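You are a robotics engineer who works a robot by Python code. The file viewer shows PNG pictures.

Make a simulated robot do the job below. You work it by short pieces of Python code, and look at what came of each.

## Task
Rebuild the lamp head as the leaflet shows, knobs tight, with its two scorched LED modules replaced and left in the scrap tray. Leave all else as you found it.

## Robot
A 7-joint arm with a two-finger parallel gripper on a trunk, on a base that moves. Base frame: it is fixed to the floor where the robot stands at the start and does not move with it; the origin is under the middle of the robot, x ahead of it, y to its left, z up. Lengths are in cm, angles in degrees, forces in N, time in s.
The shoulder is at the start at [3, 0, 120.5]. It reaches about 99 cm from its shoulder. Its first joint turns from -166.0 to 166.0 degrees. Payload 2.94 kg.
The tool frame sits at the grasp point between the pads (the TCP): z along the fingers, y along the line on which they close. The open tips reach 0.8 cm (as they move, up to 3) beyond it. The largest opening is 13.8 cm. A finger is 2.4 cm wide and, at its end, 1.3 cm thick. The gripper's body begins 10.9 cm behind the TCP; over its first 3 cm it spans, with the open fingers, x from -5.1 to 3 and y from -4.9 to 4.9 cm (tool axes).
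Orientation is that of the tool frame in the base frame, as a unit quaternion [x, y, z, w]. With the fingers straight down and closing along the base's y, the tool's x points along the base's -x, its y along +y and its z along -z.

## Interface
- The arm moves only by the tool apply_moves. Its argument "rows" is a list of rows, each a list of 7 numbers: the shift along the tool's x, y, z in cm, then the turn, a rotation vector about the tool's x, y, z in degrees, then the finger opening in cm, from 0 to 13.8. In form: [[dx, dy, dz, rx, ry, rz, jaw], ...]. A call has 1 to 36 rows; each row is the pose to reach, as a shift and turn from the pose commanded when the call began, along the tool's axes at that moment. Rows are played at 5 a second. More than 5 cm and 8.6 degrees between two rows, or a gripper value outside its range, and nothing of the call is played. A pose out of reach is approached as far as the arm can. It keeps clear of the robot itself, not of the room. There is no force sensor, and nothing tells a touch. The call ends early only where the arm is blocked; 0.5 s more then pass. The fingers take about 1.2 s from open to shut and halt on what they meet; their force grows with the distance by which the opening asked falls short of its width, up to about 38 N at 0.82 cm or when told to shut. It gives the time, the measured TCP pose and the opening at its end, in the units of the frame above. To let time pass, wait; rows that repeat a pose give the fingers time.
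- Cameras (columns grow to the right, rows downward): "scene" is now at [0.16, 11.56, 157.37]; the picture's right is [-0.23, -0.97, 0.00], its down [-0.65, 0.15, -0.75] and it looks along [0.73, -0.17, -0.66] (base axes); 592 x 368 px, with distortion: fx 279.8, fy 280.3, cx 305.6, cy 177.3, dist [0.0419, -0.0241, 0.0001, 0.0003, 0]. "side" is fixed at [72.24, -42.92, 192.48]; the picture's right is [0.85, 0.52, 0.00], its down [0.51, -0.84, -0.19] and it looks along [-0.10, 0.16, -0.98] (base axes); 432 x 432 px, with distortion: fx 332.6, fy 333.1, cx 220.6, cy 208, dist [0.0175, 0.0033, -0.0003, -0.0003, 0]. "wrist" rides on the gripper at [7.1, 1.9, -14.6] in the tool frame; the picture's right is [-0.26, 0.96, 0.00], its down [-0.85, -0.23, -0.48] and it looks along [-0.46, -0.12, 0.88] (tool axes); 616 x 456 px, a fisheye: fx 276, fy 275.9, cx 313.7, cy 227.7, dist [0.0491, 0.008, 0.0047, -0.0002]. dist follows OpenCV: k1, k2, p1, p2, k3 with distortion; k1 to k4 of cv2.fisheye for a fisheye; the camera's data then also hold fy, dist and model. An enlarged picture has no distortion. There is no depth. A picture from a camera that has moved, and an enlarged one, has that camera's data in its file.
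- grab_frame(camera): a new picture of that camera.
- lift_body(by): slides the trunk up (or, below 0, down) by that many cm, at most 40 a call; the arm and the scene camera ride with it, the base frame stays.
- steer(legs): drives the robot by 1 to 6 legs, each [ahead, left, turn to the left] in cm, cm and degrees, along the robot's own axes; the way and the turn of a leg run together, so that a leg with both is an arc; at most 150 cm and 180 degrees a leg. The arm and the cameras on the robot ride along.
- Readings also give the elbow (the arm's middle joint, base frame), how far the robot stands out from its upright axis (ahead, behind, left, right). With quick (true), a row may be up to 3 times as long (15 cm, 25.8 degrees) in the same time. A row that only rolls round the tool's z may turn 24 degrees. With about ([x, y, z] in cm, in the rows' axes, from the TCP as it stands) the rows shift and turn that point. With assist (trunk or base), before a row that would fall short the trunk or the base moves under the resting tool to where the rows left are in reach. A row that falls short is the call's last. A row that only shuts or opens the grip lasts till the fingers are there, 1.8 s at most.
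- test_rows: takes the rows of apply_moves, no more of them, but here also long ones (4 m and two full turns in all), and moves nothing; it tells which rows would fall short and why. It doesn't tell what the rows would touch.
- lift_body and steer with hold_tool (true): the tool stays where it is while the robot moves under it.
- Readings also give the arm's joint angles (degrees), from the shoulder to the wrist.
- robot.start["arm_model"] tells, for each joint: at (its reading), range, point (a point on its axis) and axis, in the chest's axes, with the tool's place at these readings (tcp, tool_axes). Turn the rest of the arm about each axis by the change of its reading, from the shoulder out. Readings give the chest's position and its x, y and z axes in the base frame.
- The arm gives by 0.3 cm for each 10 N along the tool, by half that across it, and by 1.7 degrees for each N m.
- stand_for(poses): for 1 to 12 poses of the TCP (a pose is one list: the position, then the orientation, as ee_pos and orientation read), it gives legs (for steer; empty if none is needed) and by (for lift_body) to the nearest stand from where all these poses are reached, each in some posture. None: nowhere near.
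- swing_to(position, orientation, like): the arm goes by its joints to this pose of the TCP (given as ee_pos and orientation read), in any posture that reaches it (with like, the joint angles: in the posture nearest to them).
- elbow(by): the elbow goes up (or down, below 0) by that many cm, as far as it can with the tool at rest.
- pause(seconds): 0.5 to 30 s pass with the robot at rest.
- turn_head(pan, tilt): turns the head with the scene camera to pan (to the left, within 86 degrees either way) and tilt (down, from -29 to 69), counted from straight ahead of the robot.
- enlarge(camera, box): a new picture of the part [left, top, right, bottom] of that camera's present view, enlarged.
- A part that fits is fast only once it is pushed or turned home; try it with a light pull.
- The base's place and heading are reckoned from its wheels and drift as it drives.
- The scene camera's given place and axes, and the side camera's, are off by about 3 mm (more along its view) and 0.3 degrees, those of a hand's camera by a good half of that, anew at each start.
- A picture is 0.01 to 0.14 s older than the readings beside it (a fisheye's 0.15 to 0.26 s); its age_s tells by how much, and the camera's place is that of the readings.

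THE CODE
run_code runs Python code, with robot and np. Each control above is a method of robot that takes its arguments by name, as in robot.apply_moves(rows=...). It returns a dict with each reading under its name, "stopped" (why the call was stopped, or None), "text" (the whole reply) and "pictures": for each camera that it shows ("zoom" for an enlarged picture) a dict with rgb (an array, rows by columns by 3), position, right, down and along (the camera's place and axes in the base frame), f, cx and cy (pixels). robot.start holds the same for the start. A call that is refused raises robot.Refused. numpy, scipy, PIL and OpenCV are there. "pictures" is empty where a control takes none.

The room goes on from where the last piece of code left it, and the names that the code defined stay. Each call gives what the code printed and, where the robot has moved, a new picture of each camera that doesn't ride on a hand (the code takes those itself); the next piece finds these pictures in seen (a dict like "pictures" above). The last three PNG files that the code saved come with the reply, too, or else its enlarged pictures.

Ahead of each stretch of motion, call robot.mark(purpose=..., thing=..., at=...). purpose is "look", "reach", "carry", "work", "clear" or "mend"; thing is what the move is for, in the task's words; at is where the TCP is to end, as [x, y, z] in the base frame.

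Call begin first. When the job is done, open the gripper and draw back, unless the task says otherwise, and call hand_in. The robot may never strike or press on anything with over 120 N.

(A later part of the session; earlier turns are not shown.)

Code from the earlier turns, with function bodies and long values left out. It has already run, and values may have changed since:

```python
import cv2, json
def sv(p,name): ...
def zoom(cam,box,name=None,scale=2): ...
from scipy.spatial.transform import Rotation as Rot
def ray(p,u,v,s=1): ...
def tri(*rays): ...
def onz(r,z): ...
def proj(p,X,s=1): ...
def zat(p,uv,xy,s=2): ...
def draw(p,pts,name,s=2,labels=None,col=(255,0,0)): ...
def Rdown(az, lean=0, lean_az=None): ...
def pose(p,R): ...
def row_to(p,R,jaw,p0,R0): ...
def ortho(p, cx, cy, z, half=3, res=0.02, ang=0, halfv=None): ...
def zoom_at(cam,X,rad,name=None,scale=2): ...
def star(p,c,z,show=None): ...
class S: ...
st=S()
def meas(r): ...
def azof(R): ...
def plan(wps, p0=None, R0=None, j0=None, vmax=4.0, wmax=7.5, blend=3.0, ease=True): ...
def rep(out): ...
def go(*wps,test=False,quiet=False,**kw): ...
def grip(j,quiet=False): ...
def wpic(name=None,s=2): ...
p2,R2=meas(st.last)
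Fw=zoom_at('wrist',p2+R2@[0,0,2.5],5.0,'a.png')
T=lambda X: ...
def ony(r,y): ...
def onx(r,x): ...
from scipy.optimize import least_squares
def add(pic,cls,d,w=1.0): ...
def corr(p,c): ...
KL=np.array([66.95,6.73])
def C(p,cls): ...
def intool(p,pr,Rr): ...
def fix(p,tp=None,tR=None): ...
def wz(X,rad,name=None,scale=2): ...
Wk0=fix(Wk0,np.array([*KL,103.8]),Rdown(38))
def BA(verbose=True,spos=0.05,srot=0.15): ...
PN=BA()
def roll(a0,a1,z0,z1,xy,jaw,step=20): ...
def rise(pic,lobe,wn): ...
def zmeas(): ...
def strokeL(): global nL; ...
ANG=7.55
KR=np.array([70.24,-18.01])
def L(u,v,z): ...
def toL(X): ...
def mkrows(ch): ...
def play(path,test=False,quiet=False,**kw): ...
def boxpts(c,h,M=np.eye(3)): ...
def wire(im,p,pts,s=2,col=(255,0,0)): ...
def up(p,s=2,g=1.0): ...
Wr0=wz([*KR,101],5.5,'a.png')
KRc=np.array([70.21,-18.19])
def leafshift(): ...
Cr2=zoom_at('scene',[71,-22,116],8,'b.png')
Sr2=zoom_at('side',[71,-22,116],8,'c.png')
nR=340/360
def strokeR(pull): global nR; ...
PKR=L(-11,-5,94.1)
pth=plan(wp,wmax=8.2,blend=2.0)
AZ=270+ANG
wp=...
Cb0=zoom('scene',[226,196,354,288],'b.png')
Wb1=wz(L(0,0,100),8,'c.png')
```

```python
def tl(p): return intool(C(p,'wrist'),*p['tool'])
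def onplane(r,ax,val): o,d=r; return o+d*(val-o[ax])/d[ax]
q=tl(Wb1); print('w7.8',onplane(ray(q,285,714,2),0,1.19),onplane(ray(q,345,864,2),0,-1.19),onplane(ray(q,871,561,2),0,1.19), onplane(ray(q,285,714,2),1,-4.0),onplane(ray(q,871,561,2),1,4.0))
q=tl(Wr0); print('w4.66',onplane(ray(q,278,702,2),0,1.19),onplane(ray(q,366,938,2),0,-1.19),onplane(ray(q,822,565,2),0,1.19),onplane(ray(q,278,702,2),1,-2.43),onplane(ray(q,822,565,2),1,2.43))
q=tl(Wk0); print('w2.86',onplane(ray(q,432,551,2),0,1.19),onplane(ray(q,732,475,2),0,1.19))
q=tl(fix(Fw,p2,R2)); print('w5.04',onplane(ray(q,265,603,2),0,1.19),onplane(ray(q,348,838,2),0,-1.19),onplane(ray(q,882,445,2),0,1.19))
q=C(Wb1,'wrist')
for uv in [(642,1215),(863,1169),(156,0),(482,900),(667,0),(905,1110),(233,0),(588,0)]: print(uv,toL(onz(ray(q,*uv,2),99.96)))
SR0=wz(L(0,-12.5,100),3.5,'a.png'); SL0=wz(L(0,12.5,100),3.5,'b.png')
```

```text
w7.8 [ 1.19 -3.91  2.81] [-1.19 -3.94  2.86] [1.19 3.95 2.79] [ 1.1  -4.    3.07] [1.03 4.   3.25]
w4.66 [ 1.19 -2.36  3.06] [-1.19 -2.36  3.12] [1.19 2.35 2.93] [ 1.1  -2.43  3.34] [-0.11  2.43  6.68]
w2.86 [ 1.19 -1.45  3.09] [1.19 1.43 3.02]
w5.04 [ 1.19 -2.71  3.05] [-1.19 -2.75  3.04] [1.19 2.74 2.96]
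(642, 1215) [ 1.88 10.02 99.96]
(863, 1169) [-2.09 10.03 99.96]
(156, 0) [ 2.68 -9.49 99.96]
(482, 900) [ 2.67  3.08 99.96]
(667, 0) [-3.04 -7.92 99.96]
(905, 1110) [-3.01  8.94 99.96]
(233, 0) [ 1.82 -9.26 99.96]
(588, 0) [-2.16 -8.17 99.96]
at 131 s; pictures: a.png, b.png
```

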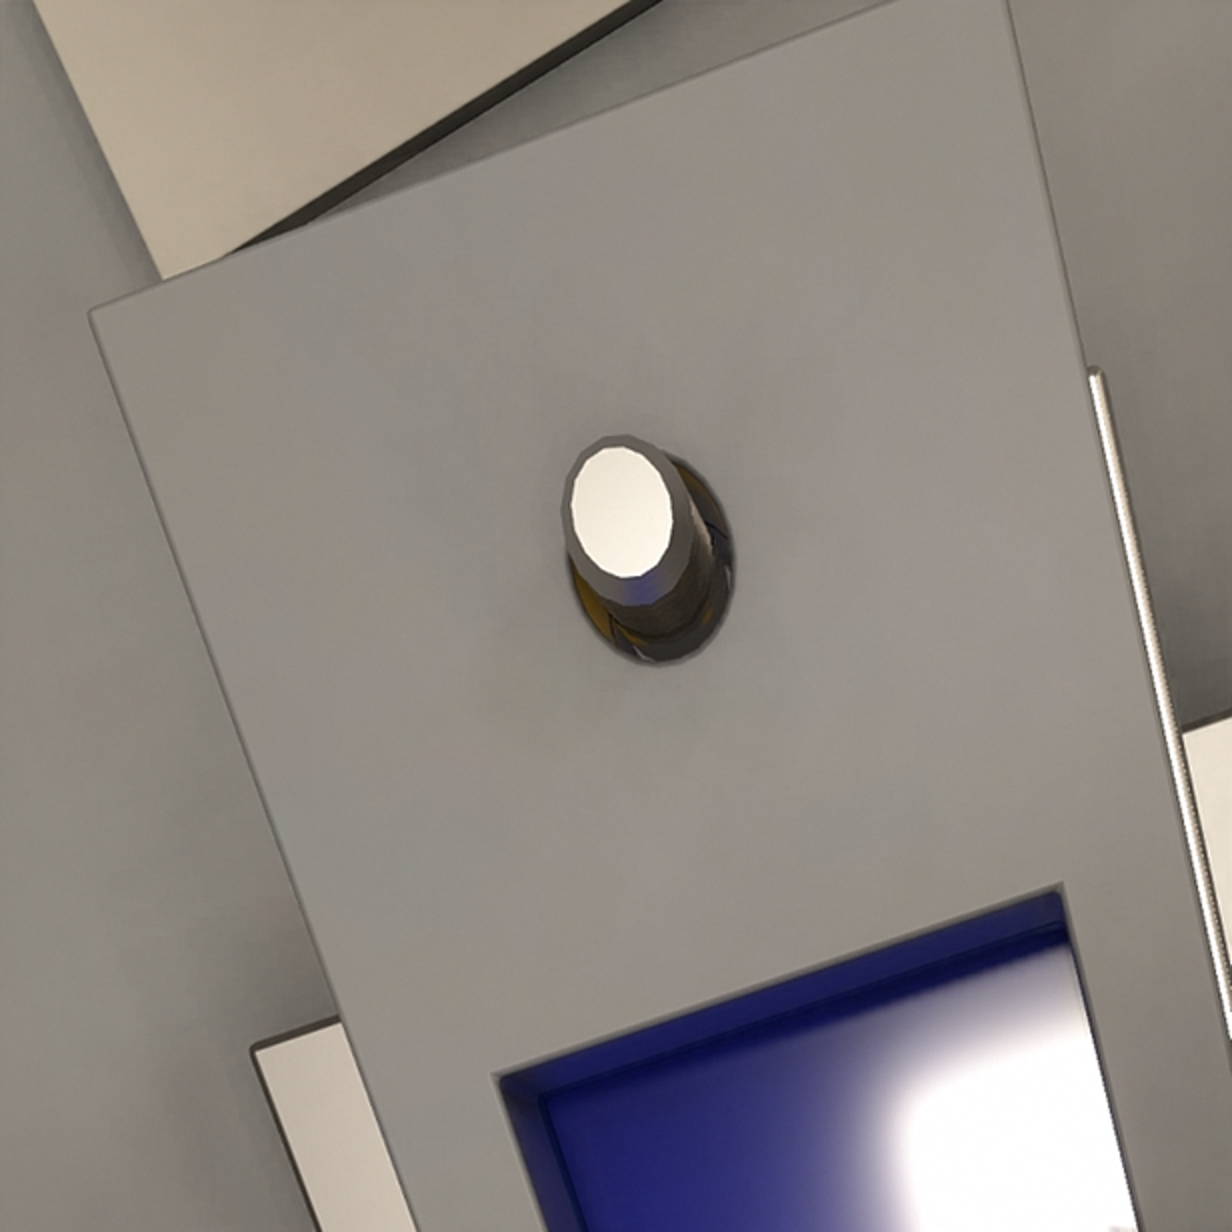

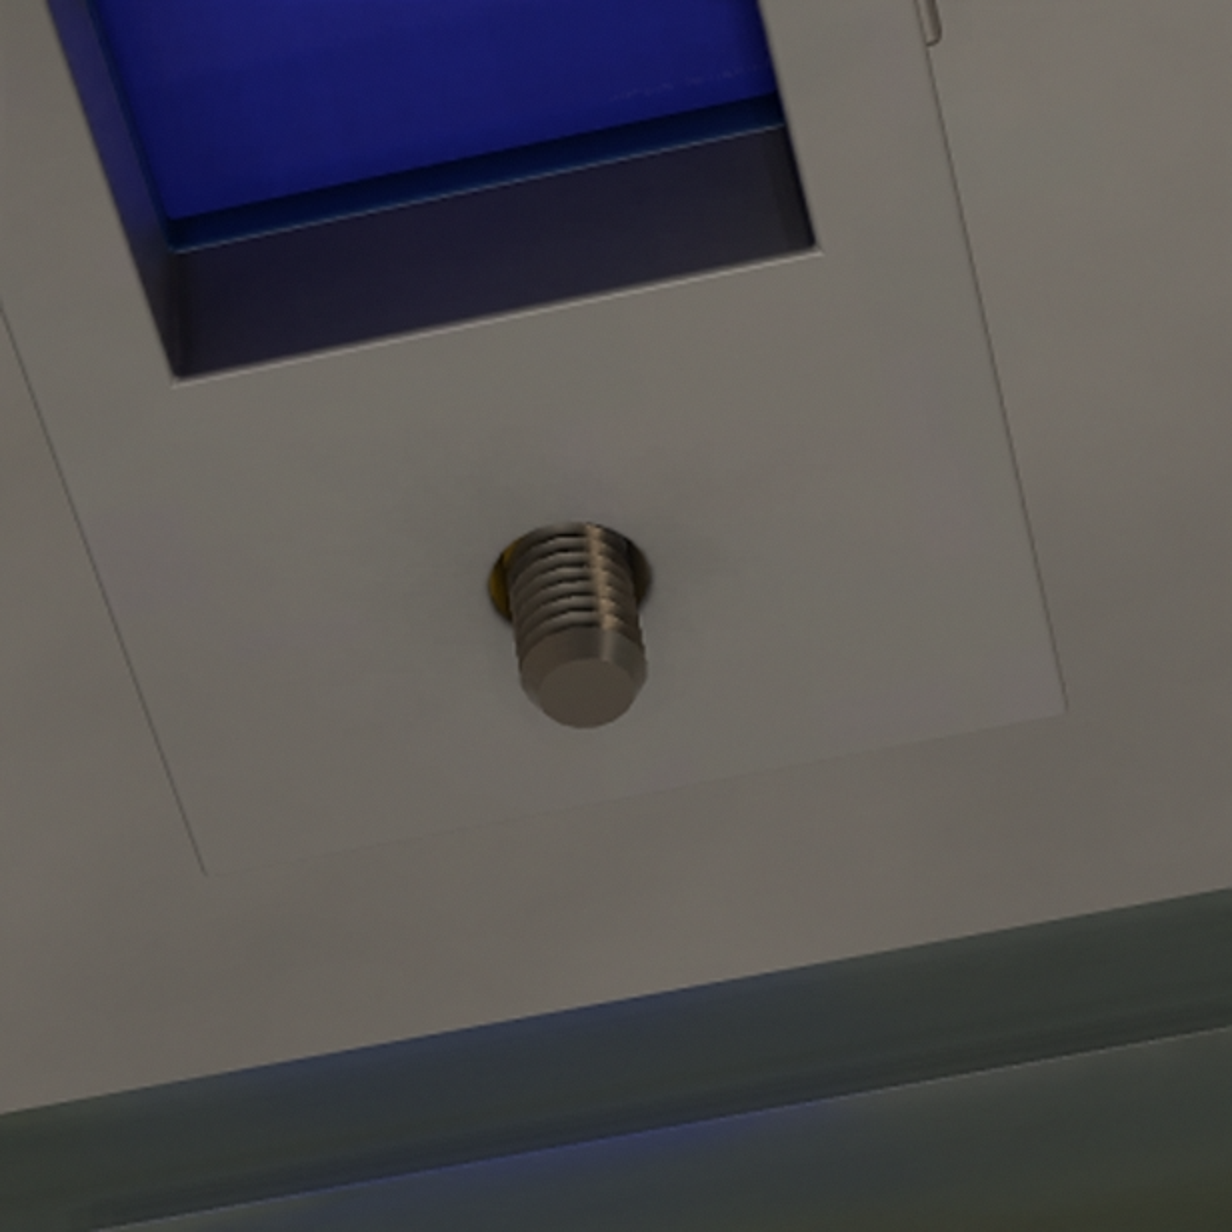

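```python
for k in PN: 
    if k[0] in 'wtfk': print(k,toL(PN[k]))
def fitpose(obs,prior=(0.3,0.3,0.3,0.3,0.3,1.0),verbose=True):
    # obs: (picture, uv at 2x, model point in lamp axes); gives shift (u,v,z) and turn (about u,v,z) of the model, about the hand's height
    def res(x):
        R=Rot.from_rotvec(x[3:],degrees=True).as_matrix(); r=[]
        for q,uv,m in obs:
            c=np.array([0,0,98.]); w=R@(np.array(m,float)-c)+c+x[:3]; X=L(*w)
            e=proj(q,X,2)[0]-uv; r+=list(e/np.hypot(1.5,0.02*2*q['f']/np.linalg.norm(X-q['position'])))
        return np.r_[r,x/prior]
    s=least_squares(res,np.zeros(6),loss='soft_l1')
    if verbose: print('fit',s.x,'+-',np.sqrt(np.diag(np.linalg.inv(s.jac.T@s.jac))),'res',np.round(s.fun[:-6],1))
    return s.x
a,b=C(SR0,'wrist'),C(SL0,'wrist')
obs=[(a,(89,314),(2.87,-14.47,99.96)),(a,(495,1073),(1.98,-10.16,99.96)),(a,(1061,882),(-1.98,-10.16,99.96)),
(b,(173,384),(1.98,10.16,99.96)),(b,(821,252),(-1.98,10.16,99.96)),(b,(207,877),(2.87,14.47,99.96)),(b,(1068,710),(-2.87,14.47,99.96))]
fitpose(obs)
for nm,q,uv in (('holeR',a,(651,556)),('holeL',b,(570,583))): print(nm,toL(onz(ray(q,*uv,2),99.96)))
cb=C(Cb0,'scene')
print('studR',toL(tri(ray(a,622,511,2),ray(cb,954,134,2))[0]),'studL',toL(tri(ray(b,585,693,2),ray(cb,193,356,2))[0]))
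print(zat(cb,(954,134),KR),zat(cb,(193,356),KL))
for uv in [(149,474),(156,498),(159,507),(162,515),(165,531),(185,587),(188,592),(190,609),(198,649)]: print(uv,toL(zat(cb,uv,L(-2.87,14.47,0)[:2])))
```

```text
fFLa [ 6.07 12.41 90.66]
fFLb [ 6.11  9.54 90.65]
fFRa [ 6.12 -9.51 90.66]
fFRb [  6.13 -12.42  90.65]
fNLa [-6.13 12.37 90.66]
fNLb [-6.07  9.5  90.65]
fNRa [-6.1  -9.55 90.66]
fNRb [ -6.12 -12.46  90.65]
kL [  0.01  12.48 102.28]
kR [  0.01 -12.47 102.29]
tFL [ 2.85 14.43 99.96]
tNL [-2.9  14.44 99.96]
tNR [ -2.91 -14.46  99.95]
wFL [ 1.96 10.18 99.96]
wFR [  1.98 -10.12  99.96]
wNL [-1.99 10.17 99.97]
wNR [ -2.02 -10.15  99.97]
fit [-0.15 -0.11 -0.06  0.15  0.1  -0.14] +- [0.02 0.02 0.04 0.2  0.29 0.07] res [-0.3 -4.9  2.1  0.7 -0.9  2.1  1.3 -2.2 -1.8 -2.   0.2  0.7  0.1  1.6]
holeR [ -0.18 -12.55  99.96]
holeL [-0.12 12.34 99.96]
studR [ -0.18 -12.38 101.14] studL [ -0.04  12.46 100.83]
[ 70.27 -17.94 100.85] [ 66.95   6.75 100.9 ]
(149, 474) [-2.87 14.47 99.88]
(156, 498) [-2.87 14.47 98.64]
(159, 507) [-2.87 14.46 98.16]
(162, 515) [-2.87 14.44 97.72]
(165, 531) [-2.87 14.49 96.89]
(185, 587) [-2.87 14.38 93.69]
(188, 592) [-2.86 14.34 93.37]
(190, 609) [-2.87 14.42 92.43]
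(198, 649) [-2.87 14.52 90.09]
at 131 s; pictures: none, as the robot has not moved
```

```python
AZP=AZ-0.14; GU,GV=-0.15,-0.11
go((L(GU,GV,103.0),Rdown(AZP),7.2,1.2),(L(GU,GV,101.9),Rdown(AZP),7.0,0.8))
grip(5.0)
REF={}
def studpics(z,n1=None,n2=None): 
    c=toL(st.p); return wz(L(c[0],c[1]-12.5,z),3.5,n1),wz(L(c[0],c[1]+12.5,z),3.5,n2)
REF['bezel']=studpics(100)
robot.mark(purpose='carry',thing='top frame',at=list(L(-17,31.5,93.3)))
go((L(GU,GV,104.6),Rdown(AZP),5.0,0.7))
LIFT={}; LIFT['bezel']=studpics(102,'a.png','b.png')
Cb1=zoom('scene',[226,180,354,288],'c.png')
```

```text
t 131.8 tcp [ 68.52  -5.56 101.92] err [0.06 0.21 0.02] az 277.5 roterr [-0.16 -0.01  0.13] w 7.06 q [44.1, 38.6, 64.6, 116.6, -44.3, 54.0, -52.9] chest [23.55, -10.59, 120.45]
t 133.0 tcp [ 68.53  -5.55 101.94] err [0.07 0.22 0.04] az 277.5 roterr [-0.15 -0.17  0.13] w 5.77 q [44.1, 38.6, 64.6, 116.6, -44.3, 54.0, -52.9] chest [23.55, -10.59, 120.45]
t 134.3 tcp [ 68.6   -5.65 104.53] err [ 0.14  0.12 -0.07] az 277.5 roterr [-0.15 -0.17  0.13] w 5.77 q [46.9, 36.8, 68.7, 115.4, -41.7, 57.4, -54.7] chest [23.56, -10.59, 120.48]
at 134 s; pictures: scene, side, a.png, b.png, c.png
```

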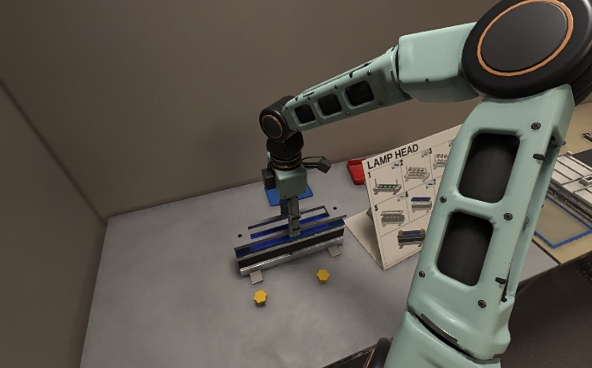

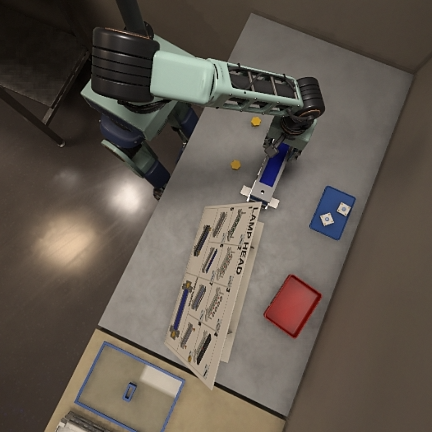

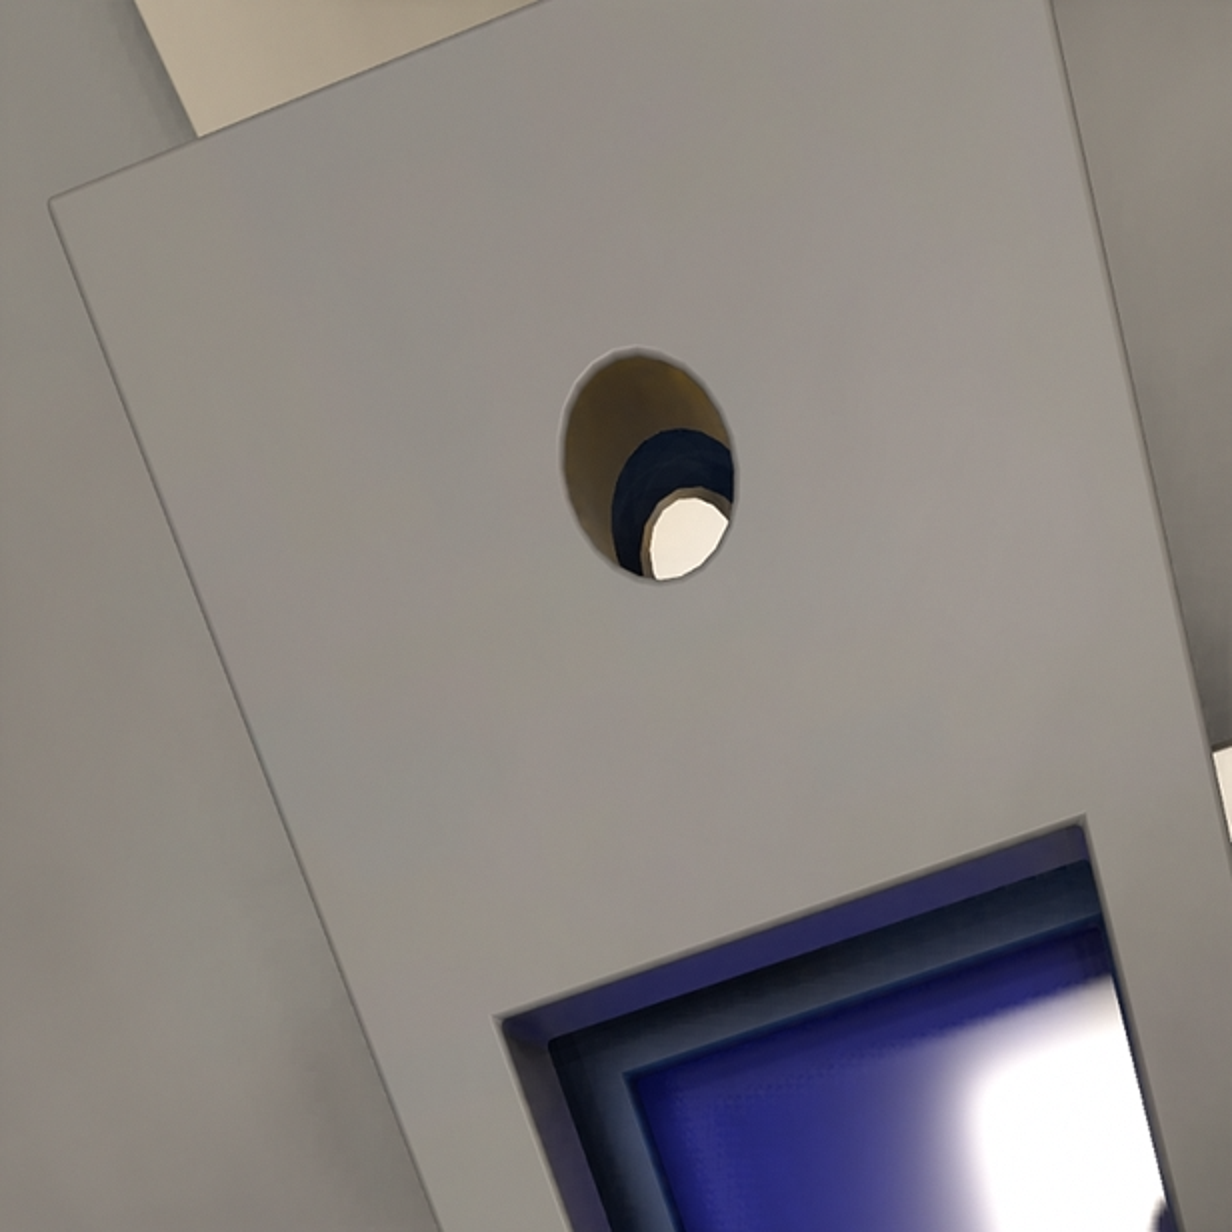

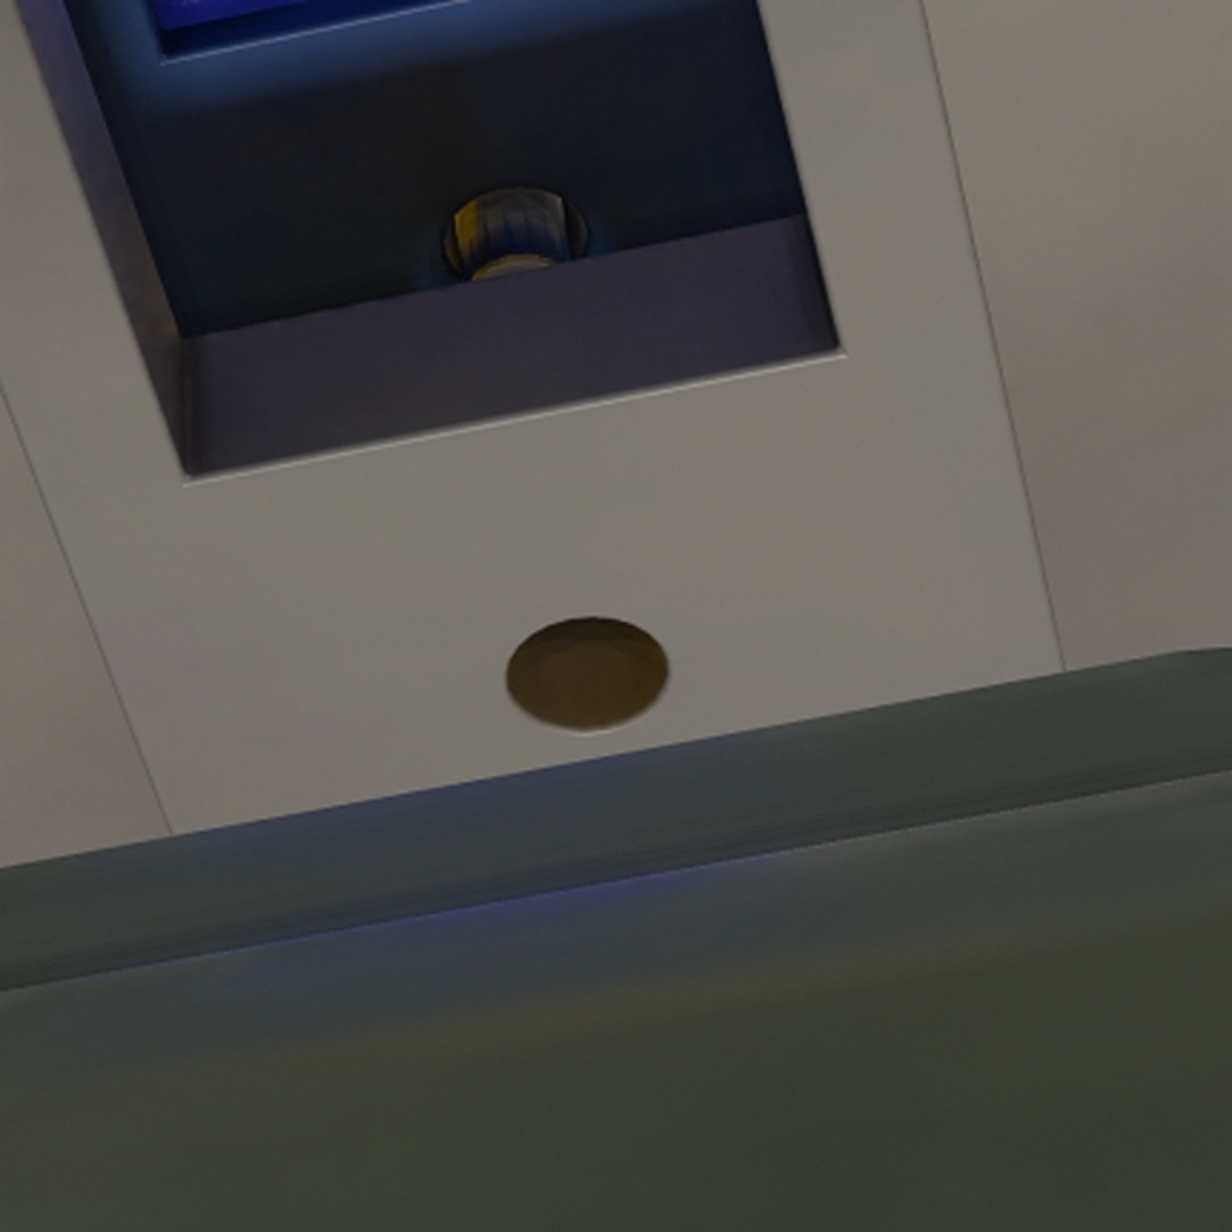

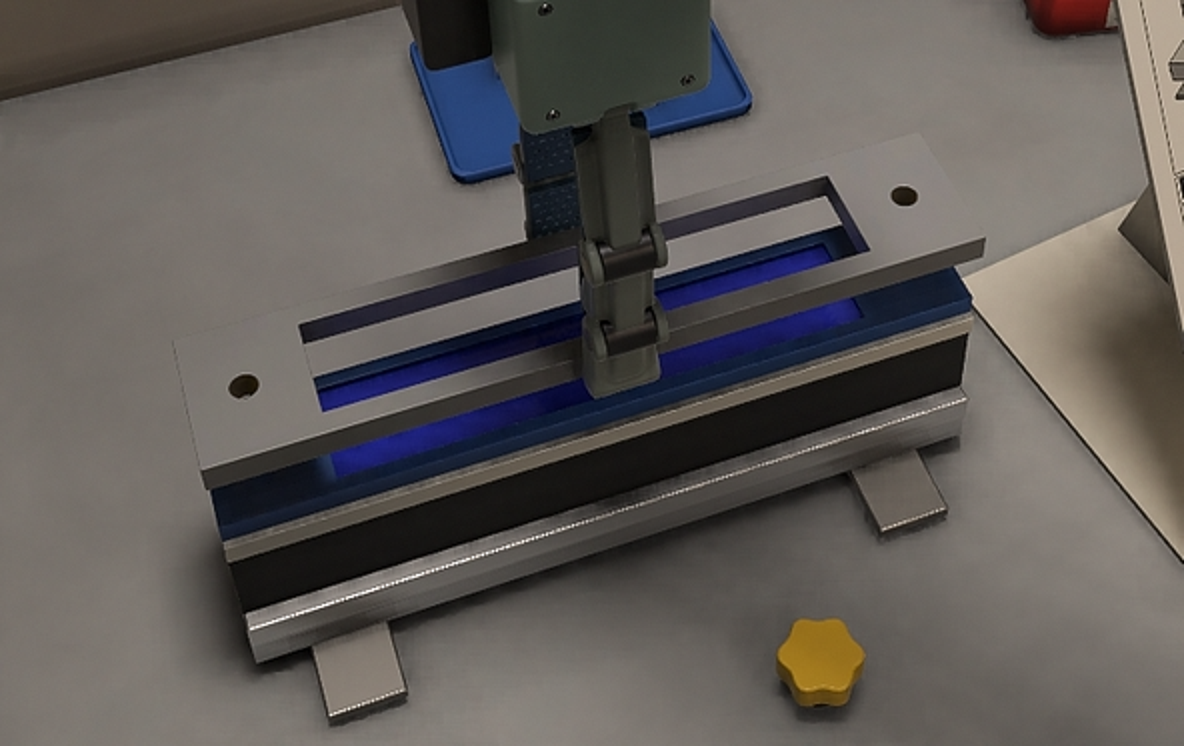

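```python
PARK={'bezel':(-17,31.5),'filter':(-7.5,31.5),'diffuser':(2,31.5),'holder':(11.5,31.5)}
def lay(name,zplace,jaw,zc=106.5,jopen=7.2):
    u,v=PARK[name]; R=Rdown(AZP)
    robot.mark(purpose='carry',thing=THING[name],at=list(L(u,v,zplace)))
    wp=[(L(GU,GV,zc),R,jaw,2.0),(L(u*0.85,v,zc-0.5),R,jaw,3.5),(L(u,v,zplace+2.0),R,jaw,3.0),(L(u,v,zplace+0.6),R,jaw,0.9),(L(u,v,zplace),R,jaw,0.45)]
    pth=plan(wp,blend=3.5); assert play(pth,test=True); play(pth)
THING={'bezel':'top frame','filter':'blue filter','diffuser':'clear diffuser','holder':'black reflector holder'}
lay('bezel',93.35,5.0)
PL={}; PL['bezel']=studpics(91.3,'a.png','b.png')
Sb=zoom_at('side',L(*PARK['bezel'],91),17,'c.png')
```

```text
every row is in reach
t 138.4 tcp [47.63 23.55 93.27] err [ 0.03  0.2  -0.08] az 277.5 roterr [ 0.1  -0.24  0.13] w 5.77 q [-16.7, 41.6, 49.7, 122.9, -52.4, 39.8, 5.6] chest [23.56, -10.56, 120.49]
at 138 s; pictures: scene, side, a.png, b.png, c.png
```

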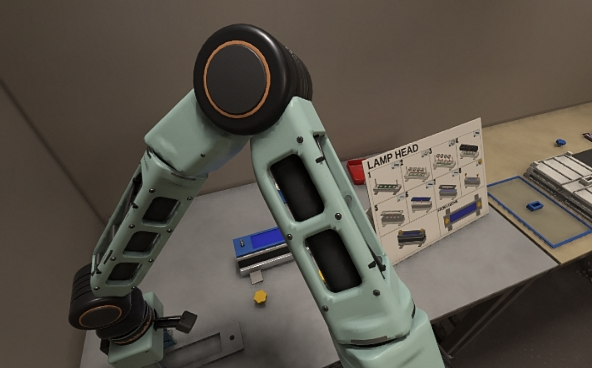

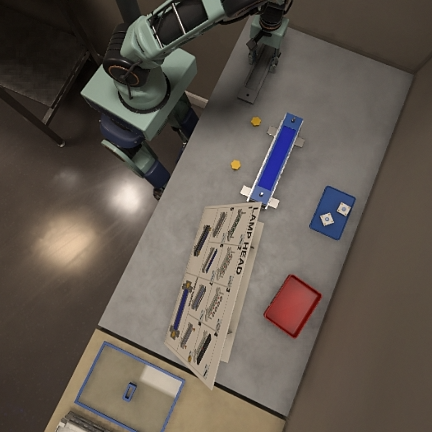

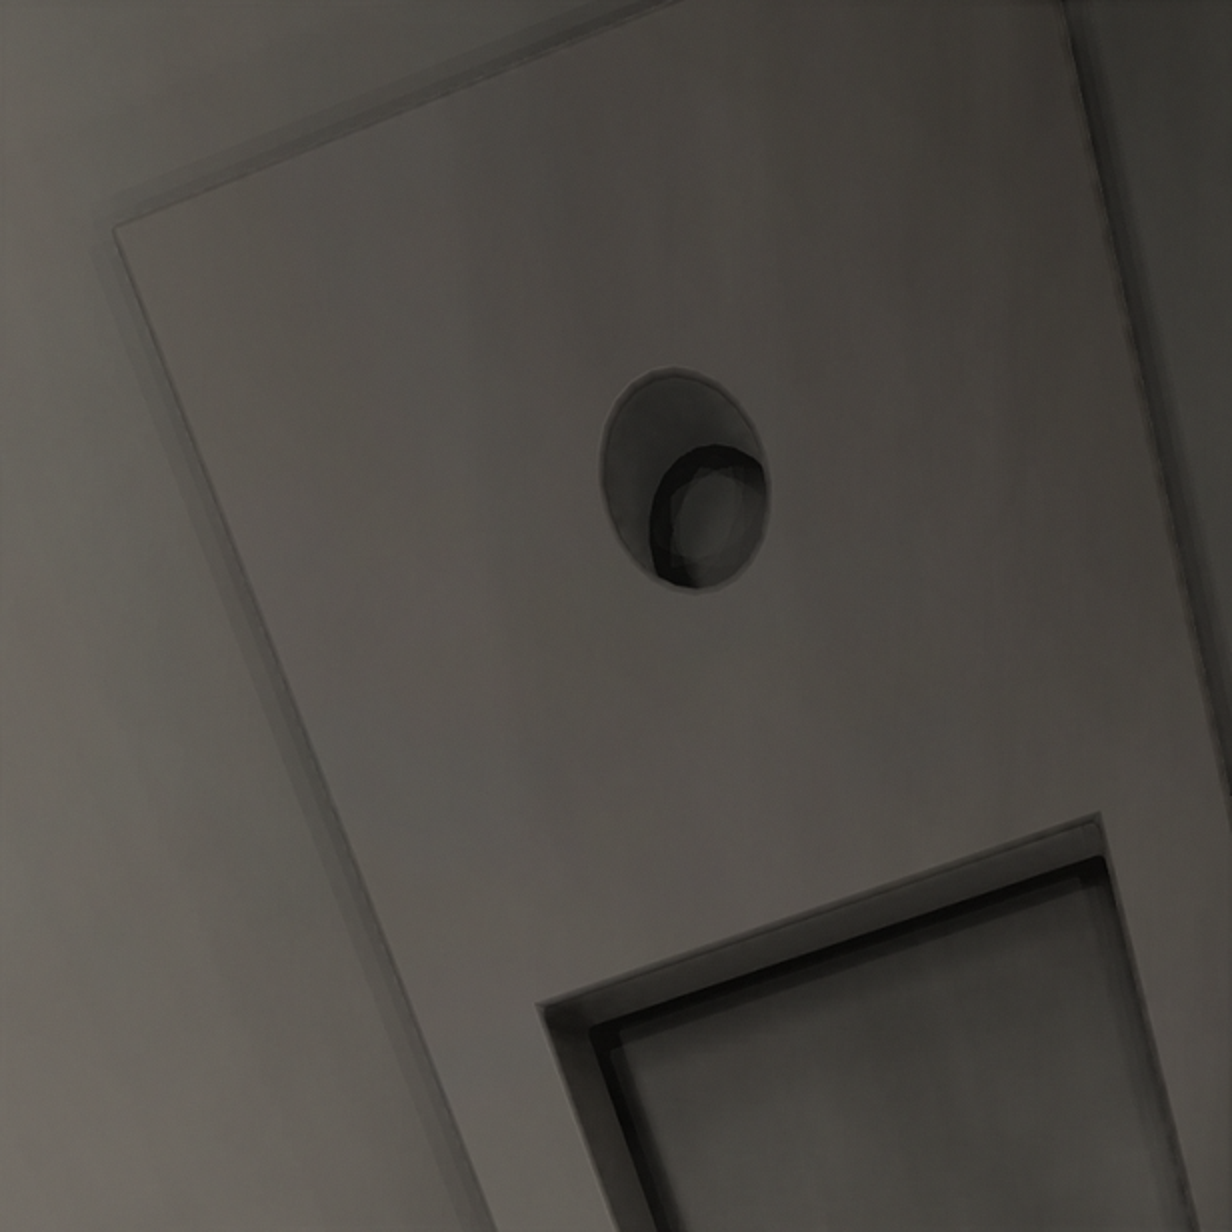

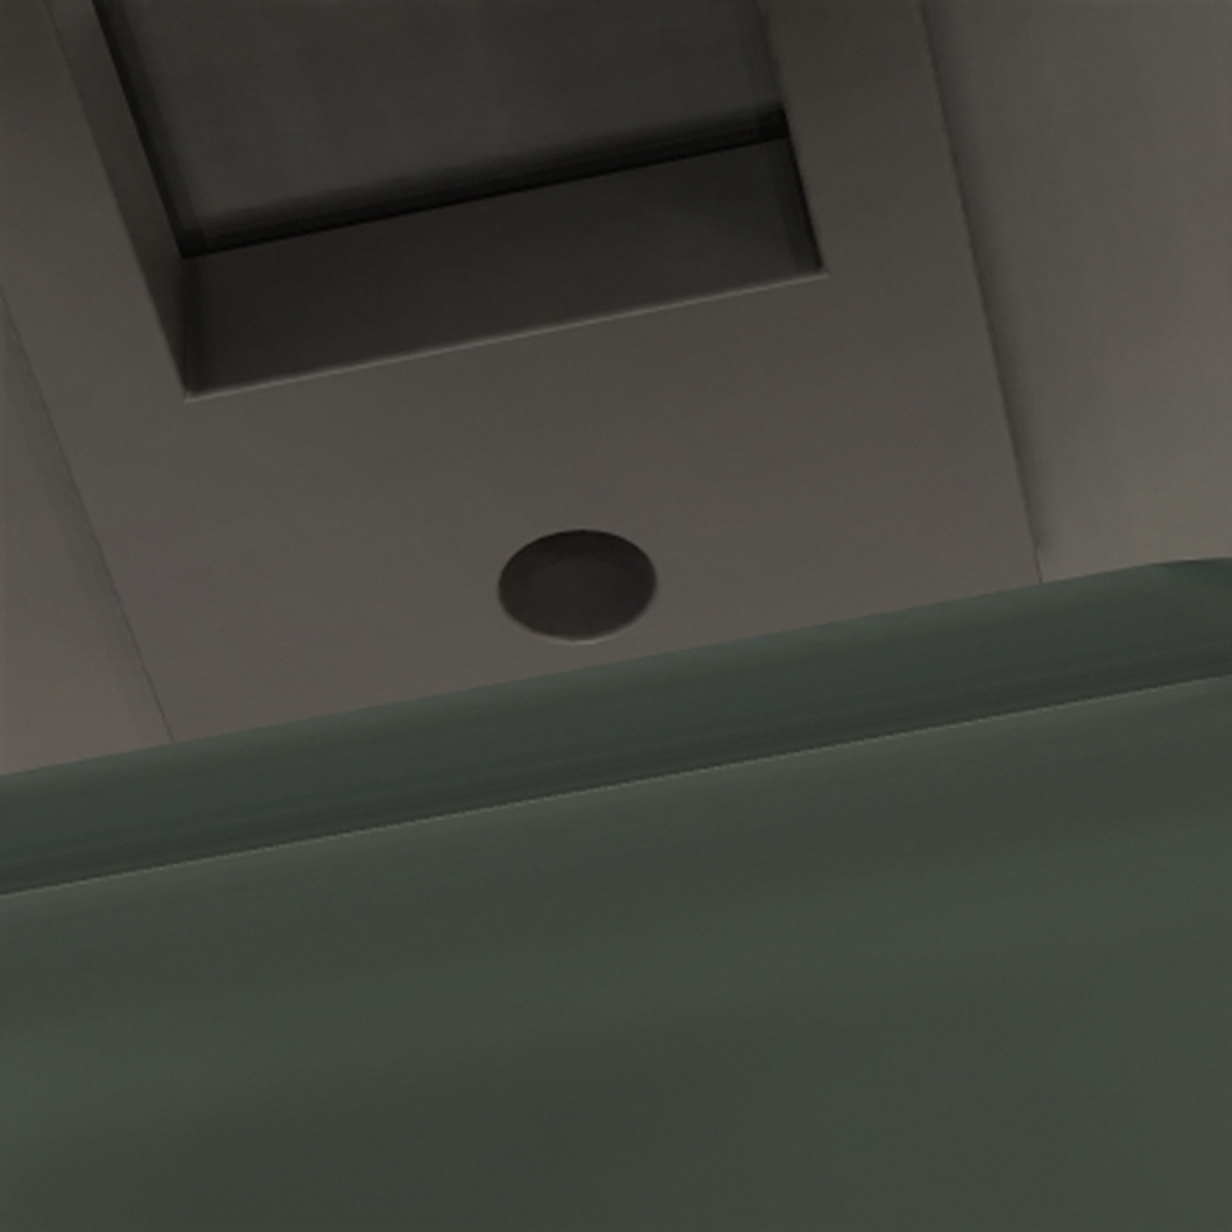

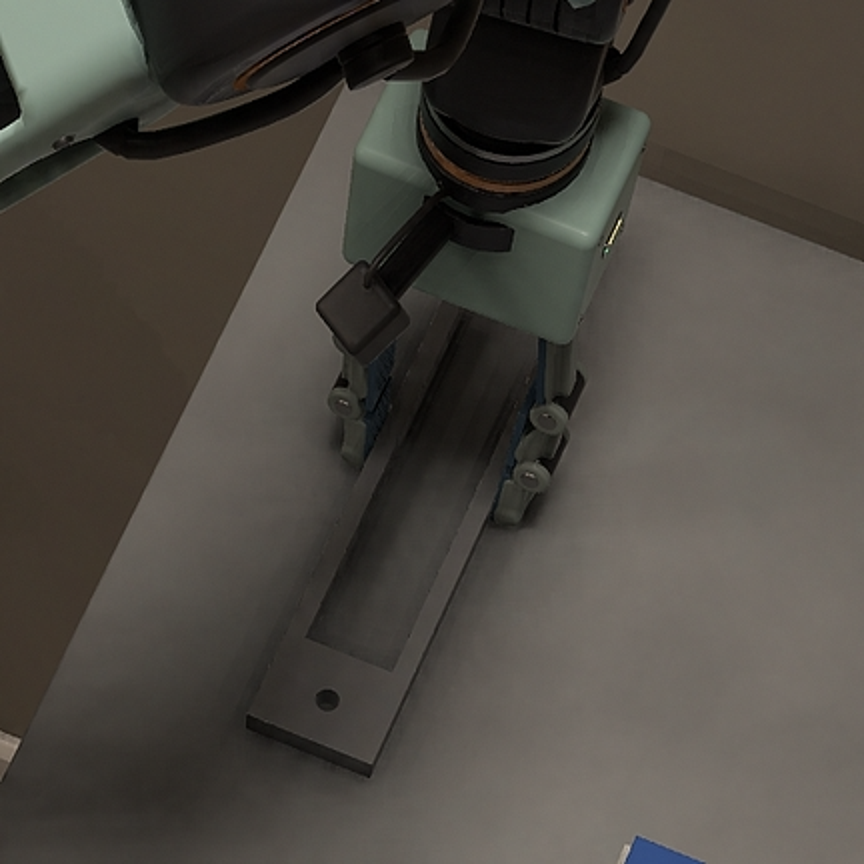

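```python
robot.mark(purpose='clear',thing='top frame',at=list(L(-17,31.5,97)))
grip(7.2)
A1=studpics(91.3)
def tortho(p,x,z,half=3.2,res=0.01):
    q=tl(p); return ortho(q,x,0,z,half,res,0)[0]
def shift(pa,pb,x,z):
    a=cv2.cvtColor(tortho(pa,x,z,2.6),cv2.COLOR_RGB2GRAY).astype(np.float32); b=cv2.cvtColor(tortho(pb,x,z,2.6),cv2.COLOR_RGB2GRAY).astype(np.float32)
    a=cv2.GaussianBlur(a,(0,0),2)-cv2.GaussianBlur(a,(0,0),12); b=cv2.GaussianBlur(b,(0,0),2)-cv2.GaussianBlur(b,(0,0),12)
    t=a[260-75:260+75,260-75:260+75]; m=cv2.matchTemplate(b,t,cv2.TM_CCOEFF_NORMED); _,v,_,loc=cv2.minMaxLoc(m)
    return np.array([-(loc[1]-185)*0.01,-(loc[0]-185)*0.01,v])
print('settle',shift(PL['bezel'][0],A1[0],12.5,2.0),shift(PL['bezel'][1],A1[1],-12.5,2.0))
print('slip',shift(LIFT['bezel'][0],PL['bezel'][0],12.5,2.0),shift(LIFT['bezel'][1],PL['bezel'][1],-12.5,2.0))
def back_to_lamp(name,zh,jaw,thing,zc=106.0):
    u,v=PARK[name]; R=Rdown(AZP)
    robot.mark(purpose='reach',thing=thing,at=list(L(GU,GV,zh)))
    wp=[(L(u,v,st.p[2]+4.5),R,7.2,2.5),(L(u*0.6,v-9,zc),R,jaw),(L(GU,GV,zc),R,jaw),(L(GU,GV,zh),R,jaw,1.2)]
    pth=plan(wp,blend=3); play(pth)
back_to_lamp('bezel',103.0,7.0,'blue filter')
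F0=studpics(98.7,'a.png','b.png'); Cf0=zoom('scene',[226,196,354,288],'c.png')
```

```text
t 139.0 tcp [47.63 23.56 93.29] err [ 0.03  0.21 -0.06] az 277.5 roterr [ 0.1  -0.24  0.13] w 7.19 q [-16.8, 41.6, 49.7, 122.9, -52.4, 39.8, 5.6] chest [23.55, -10.59, 120.49]
settle [-0.05  0.02  0.93] [0.41 0.03 0.96]
slip [ 0.04 -0.01  0.54] [0.   0.   0.95]
t 142.5 tcp [ 68.57  -5.61 102.81] err [ 0.11  0.16 -0.19] az 277.5 roterr [-0.15 -0.17  0.13] w 7.03 q [45.2, 37.5, 66.0, 116.5, -43.1, 54.7, -53.7] chest [23.55, -10.59, 120.47]
at 142 s; pictures: scene, side, a.png, b.png, c.png
```

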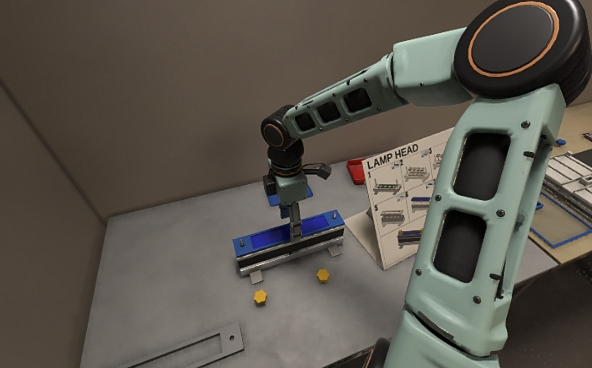

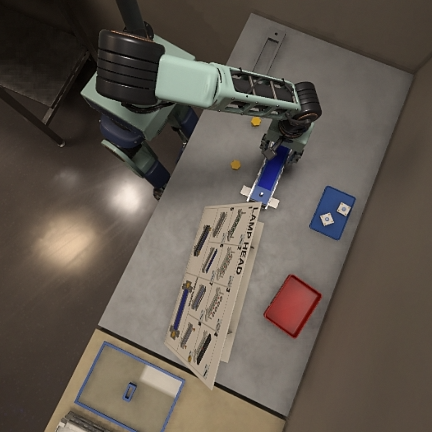

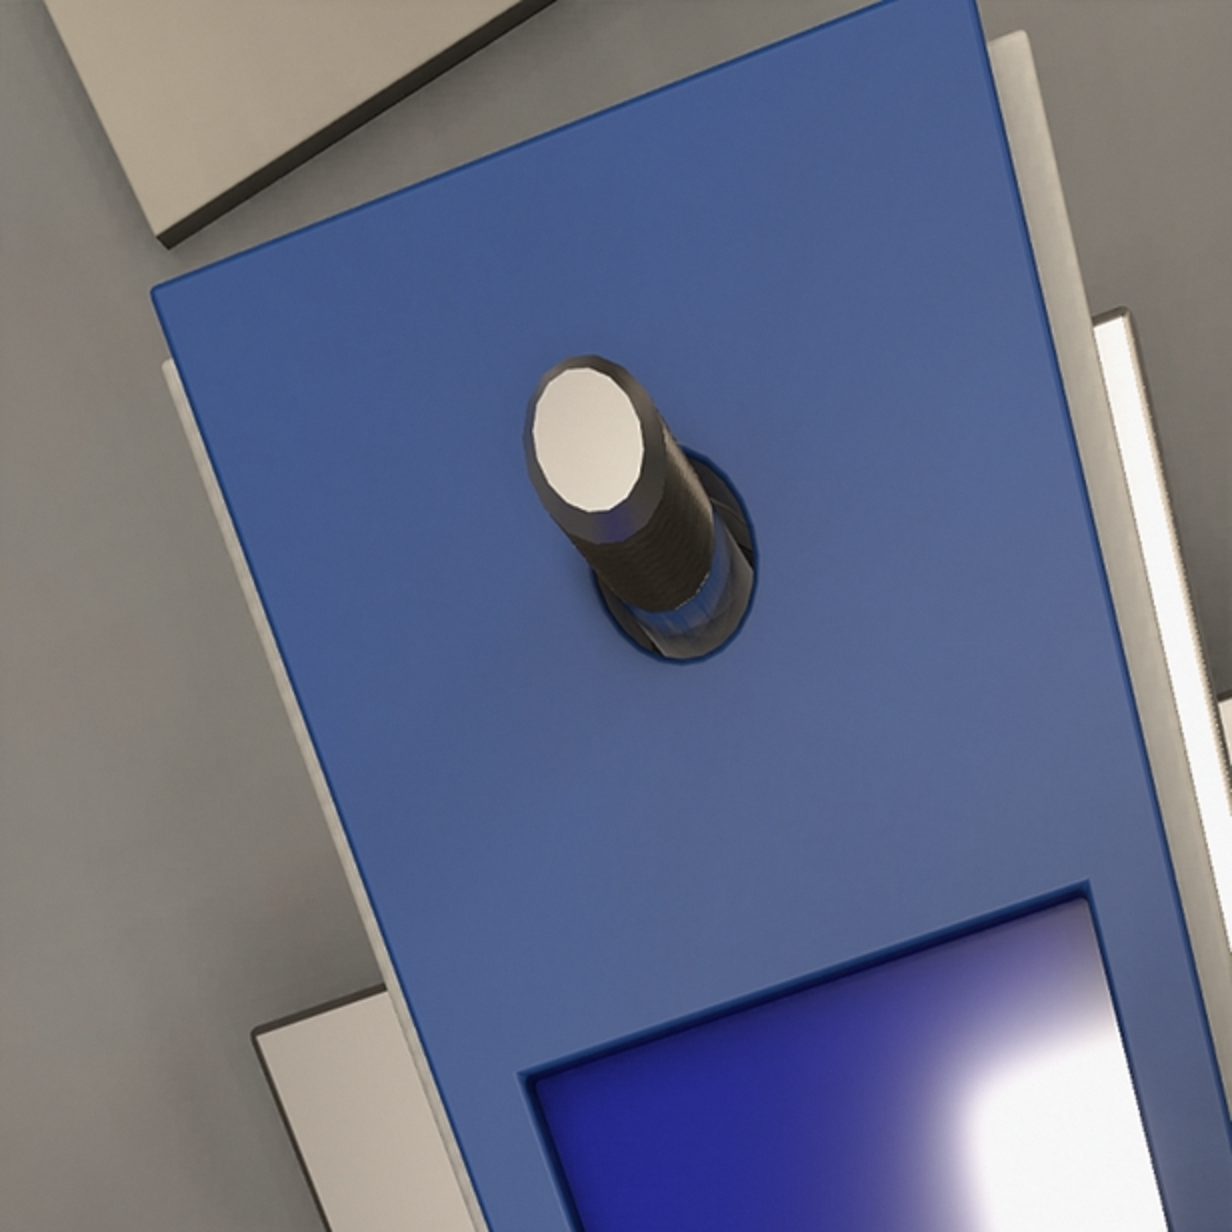

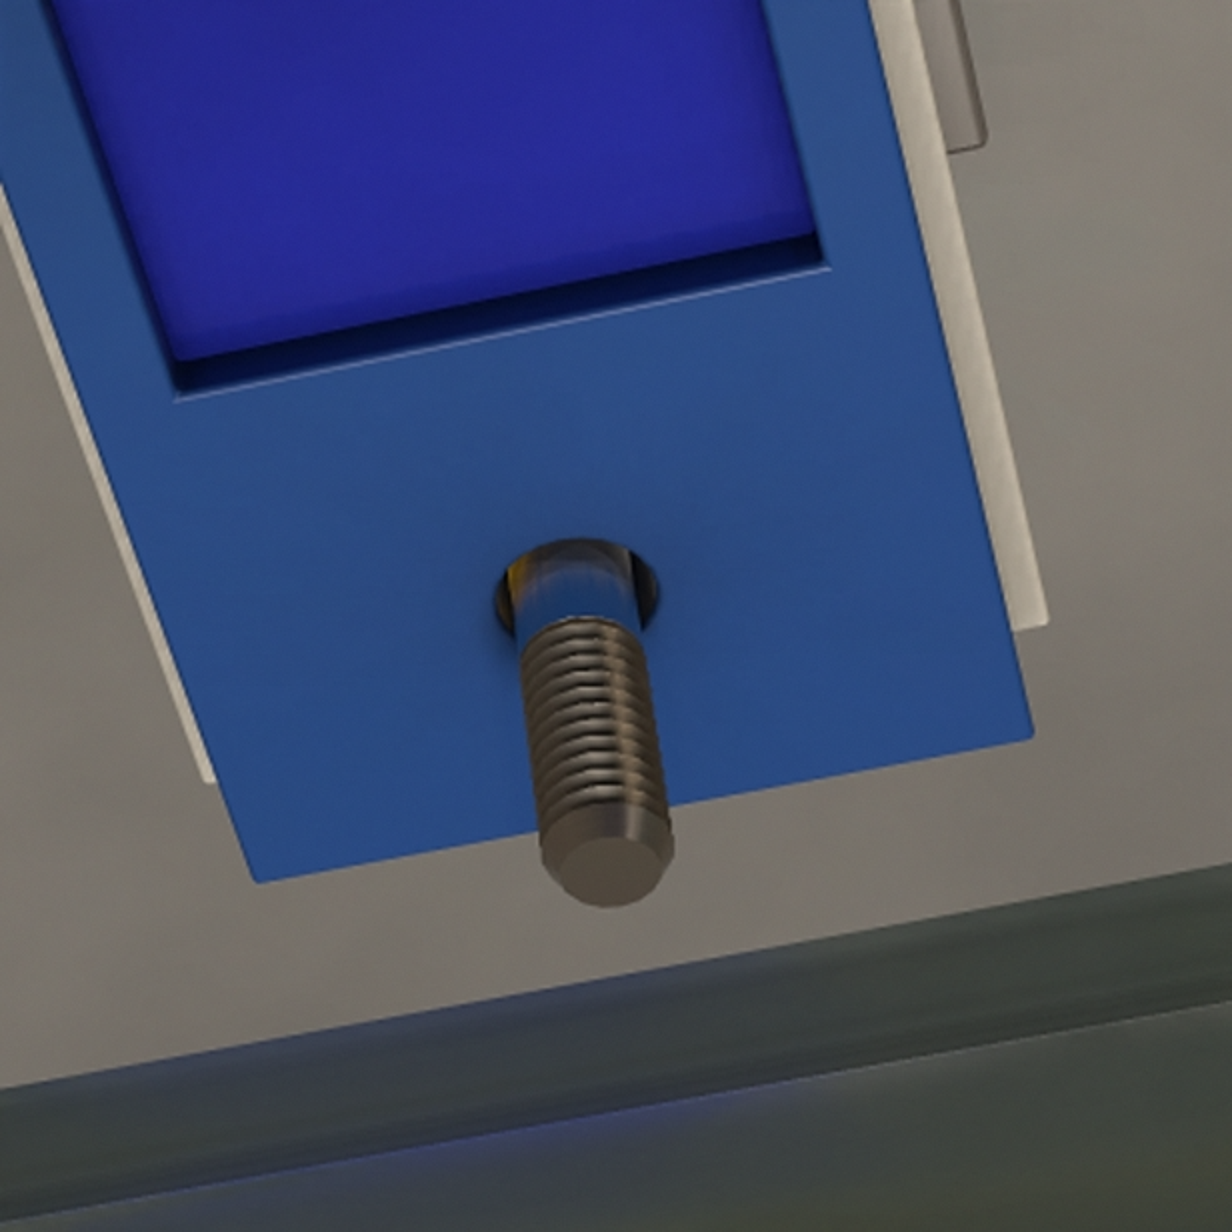

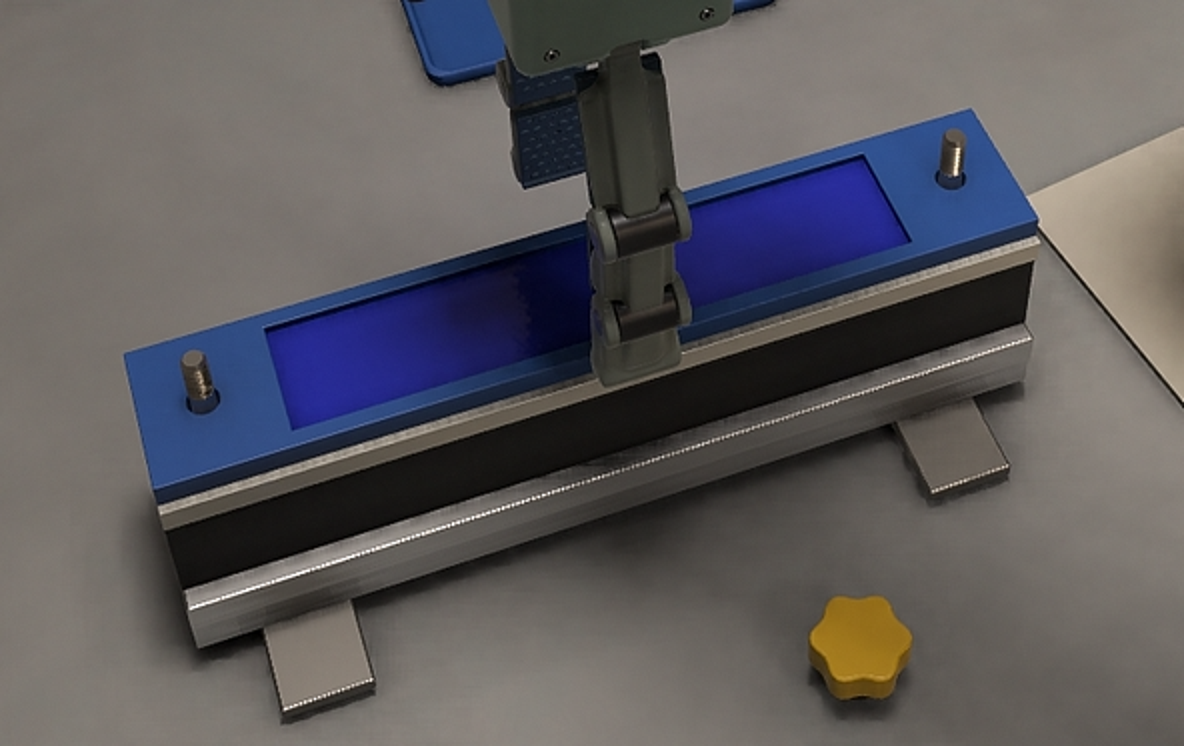

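```python
a,b=C(F0[0],'wrist'),C(F0[1],'wrist')
def zfit(pairs):
    # pairs: right-end picture point and left-end picture point with known spacing along the lamp
    out=[]
    for (ra,rb,D) in pairs:
        from scipy.optimize import brentq
        f=lambda z: toL(onz(rb,z))[1]-toL(onz(ra,z))[1]-D
        z=brentq(f,85,110); out.append(z); print('z %.2f'%z,toL(onz(ra,z))[:2],toL(onz(rb,z))[:2])
    return out
print('filter'); zfit([(ray(a,150,290,2),ray(b,257,884,2),28.94),(ray(a,518,1072,2),ray(b,173,402,2),20.32),(ray(a,1089,880,2),ray(b,831,268,2),20.32)])
print('diffuser'); zfit([(ray(a,162,363,2),ray(b,205,783,2),28.94),(ray(a,1027,30,2),ray(b,1049,624,2),28.94)])
print('studs'); zfit([(ray(a,588,439,2),ray(b,609,872,2),25.0)])
a0,b0=C(SR0,'wrist'),C(SL0,'wrist')
print('earlier: studs, bezel'); zfit([(ray(a0,622,511,2),ray(b0,585,693,2),25.0),(ray(a0,89,314,2),ray(b0,207,877,2),28.94),(ray(a0,495,1073,2),ray(b0,173,384,2),20.32),(ray(a0,651,556,2),ray(b0,570,583,2),25.0)])
```

```text
filter
z 98.75 [  2.48 -14.61] [ 2.6  14.33]
z 98.88 [  1.91 -10.34] [2.02 9.98]
z 98.90 [ -2.12 -10.32] [-2.03 10.  ]
diffuser
z 97.84 [  2.79 -14.62] [ 2.92 14.32]
z 97.88 [ -2.98 -14.58] [-2.85 14.36]
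studs
z 100.86 [ -0.05 -12.63] [ 0.06 12.37]
earlier: studs, bezel
z 100.79 [ -0.16 -12.57] [-0.1  12.43]
z 99.87 [  2.7  -14.54] [ 2.77 14.4 ]
z 99.99 [  1.81 -10.28] [ 1.88 10.04]
z 99.88 [ -0.17 -12.57] [-0.11 12.43]
at 142 s; pictures: none, as the robot has not moved
```

```python
GU,GV=-0.05,-0.12
robot.mark(purpose='reach',thing='blue filter',at=list(L(GU,GV,101.1)))
go((L(GU,GV,101.1),Rdown(AZP),6.5,0.8))
grip(4.5)
REF['filter']=studpics(98.7)
robot.mark(purpose='carry',thing='blue filter',at=list(L(*PARK['filter'],93.2)))
go((L(GU,GV,104.7),Rdown(AZP),4.5,0.8))
LIFT['filter']=studpics(102,'a.png','b.png')
Cf1=zoom('scene',[226,180,354,288],'c.png')
```

```text
t 143.6 tcp [ 68.51  -5.57 100.96] err [-0.05  0.2  -0.14] az 277.5 roterr [-0.07 -0.25  0.13] w 6.52 q [43.3, 39.0, 63.3, 117.2, -45.3, 52.5, -52.2] chest [23.54, -10.59, 120.47]
t 144.8 tcp [ 68.52  -5.52 100.97] err [-0.04  0.25 -0.13] az 277.5 roterr [-0.07 -0.25  0.13] w 5.21 q [43.2, 39.0, 63.3, 117.2, -45.2, 52.5, -52.2] chest [23.55, -10.59, 120.47]
t 146.4 tcp [ 68.65  -5.53 104.6 ] err [ 0.09  0.24 -0.1 ] az 277.5 roterr [-0.07 -0.25  0.13] w 5.21 q [46.2, 35.9, 67.5, 115.2, -40.5, 56.6, -55.7] chest [23.55, -10.59, 120.47]
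at 146 s; pictures: scene, side, a.png, b.png, c.png
```

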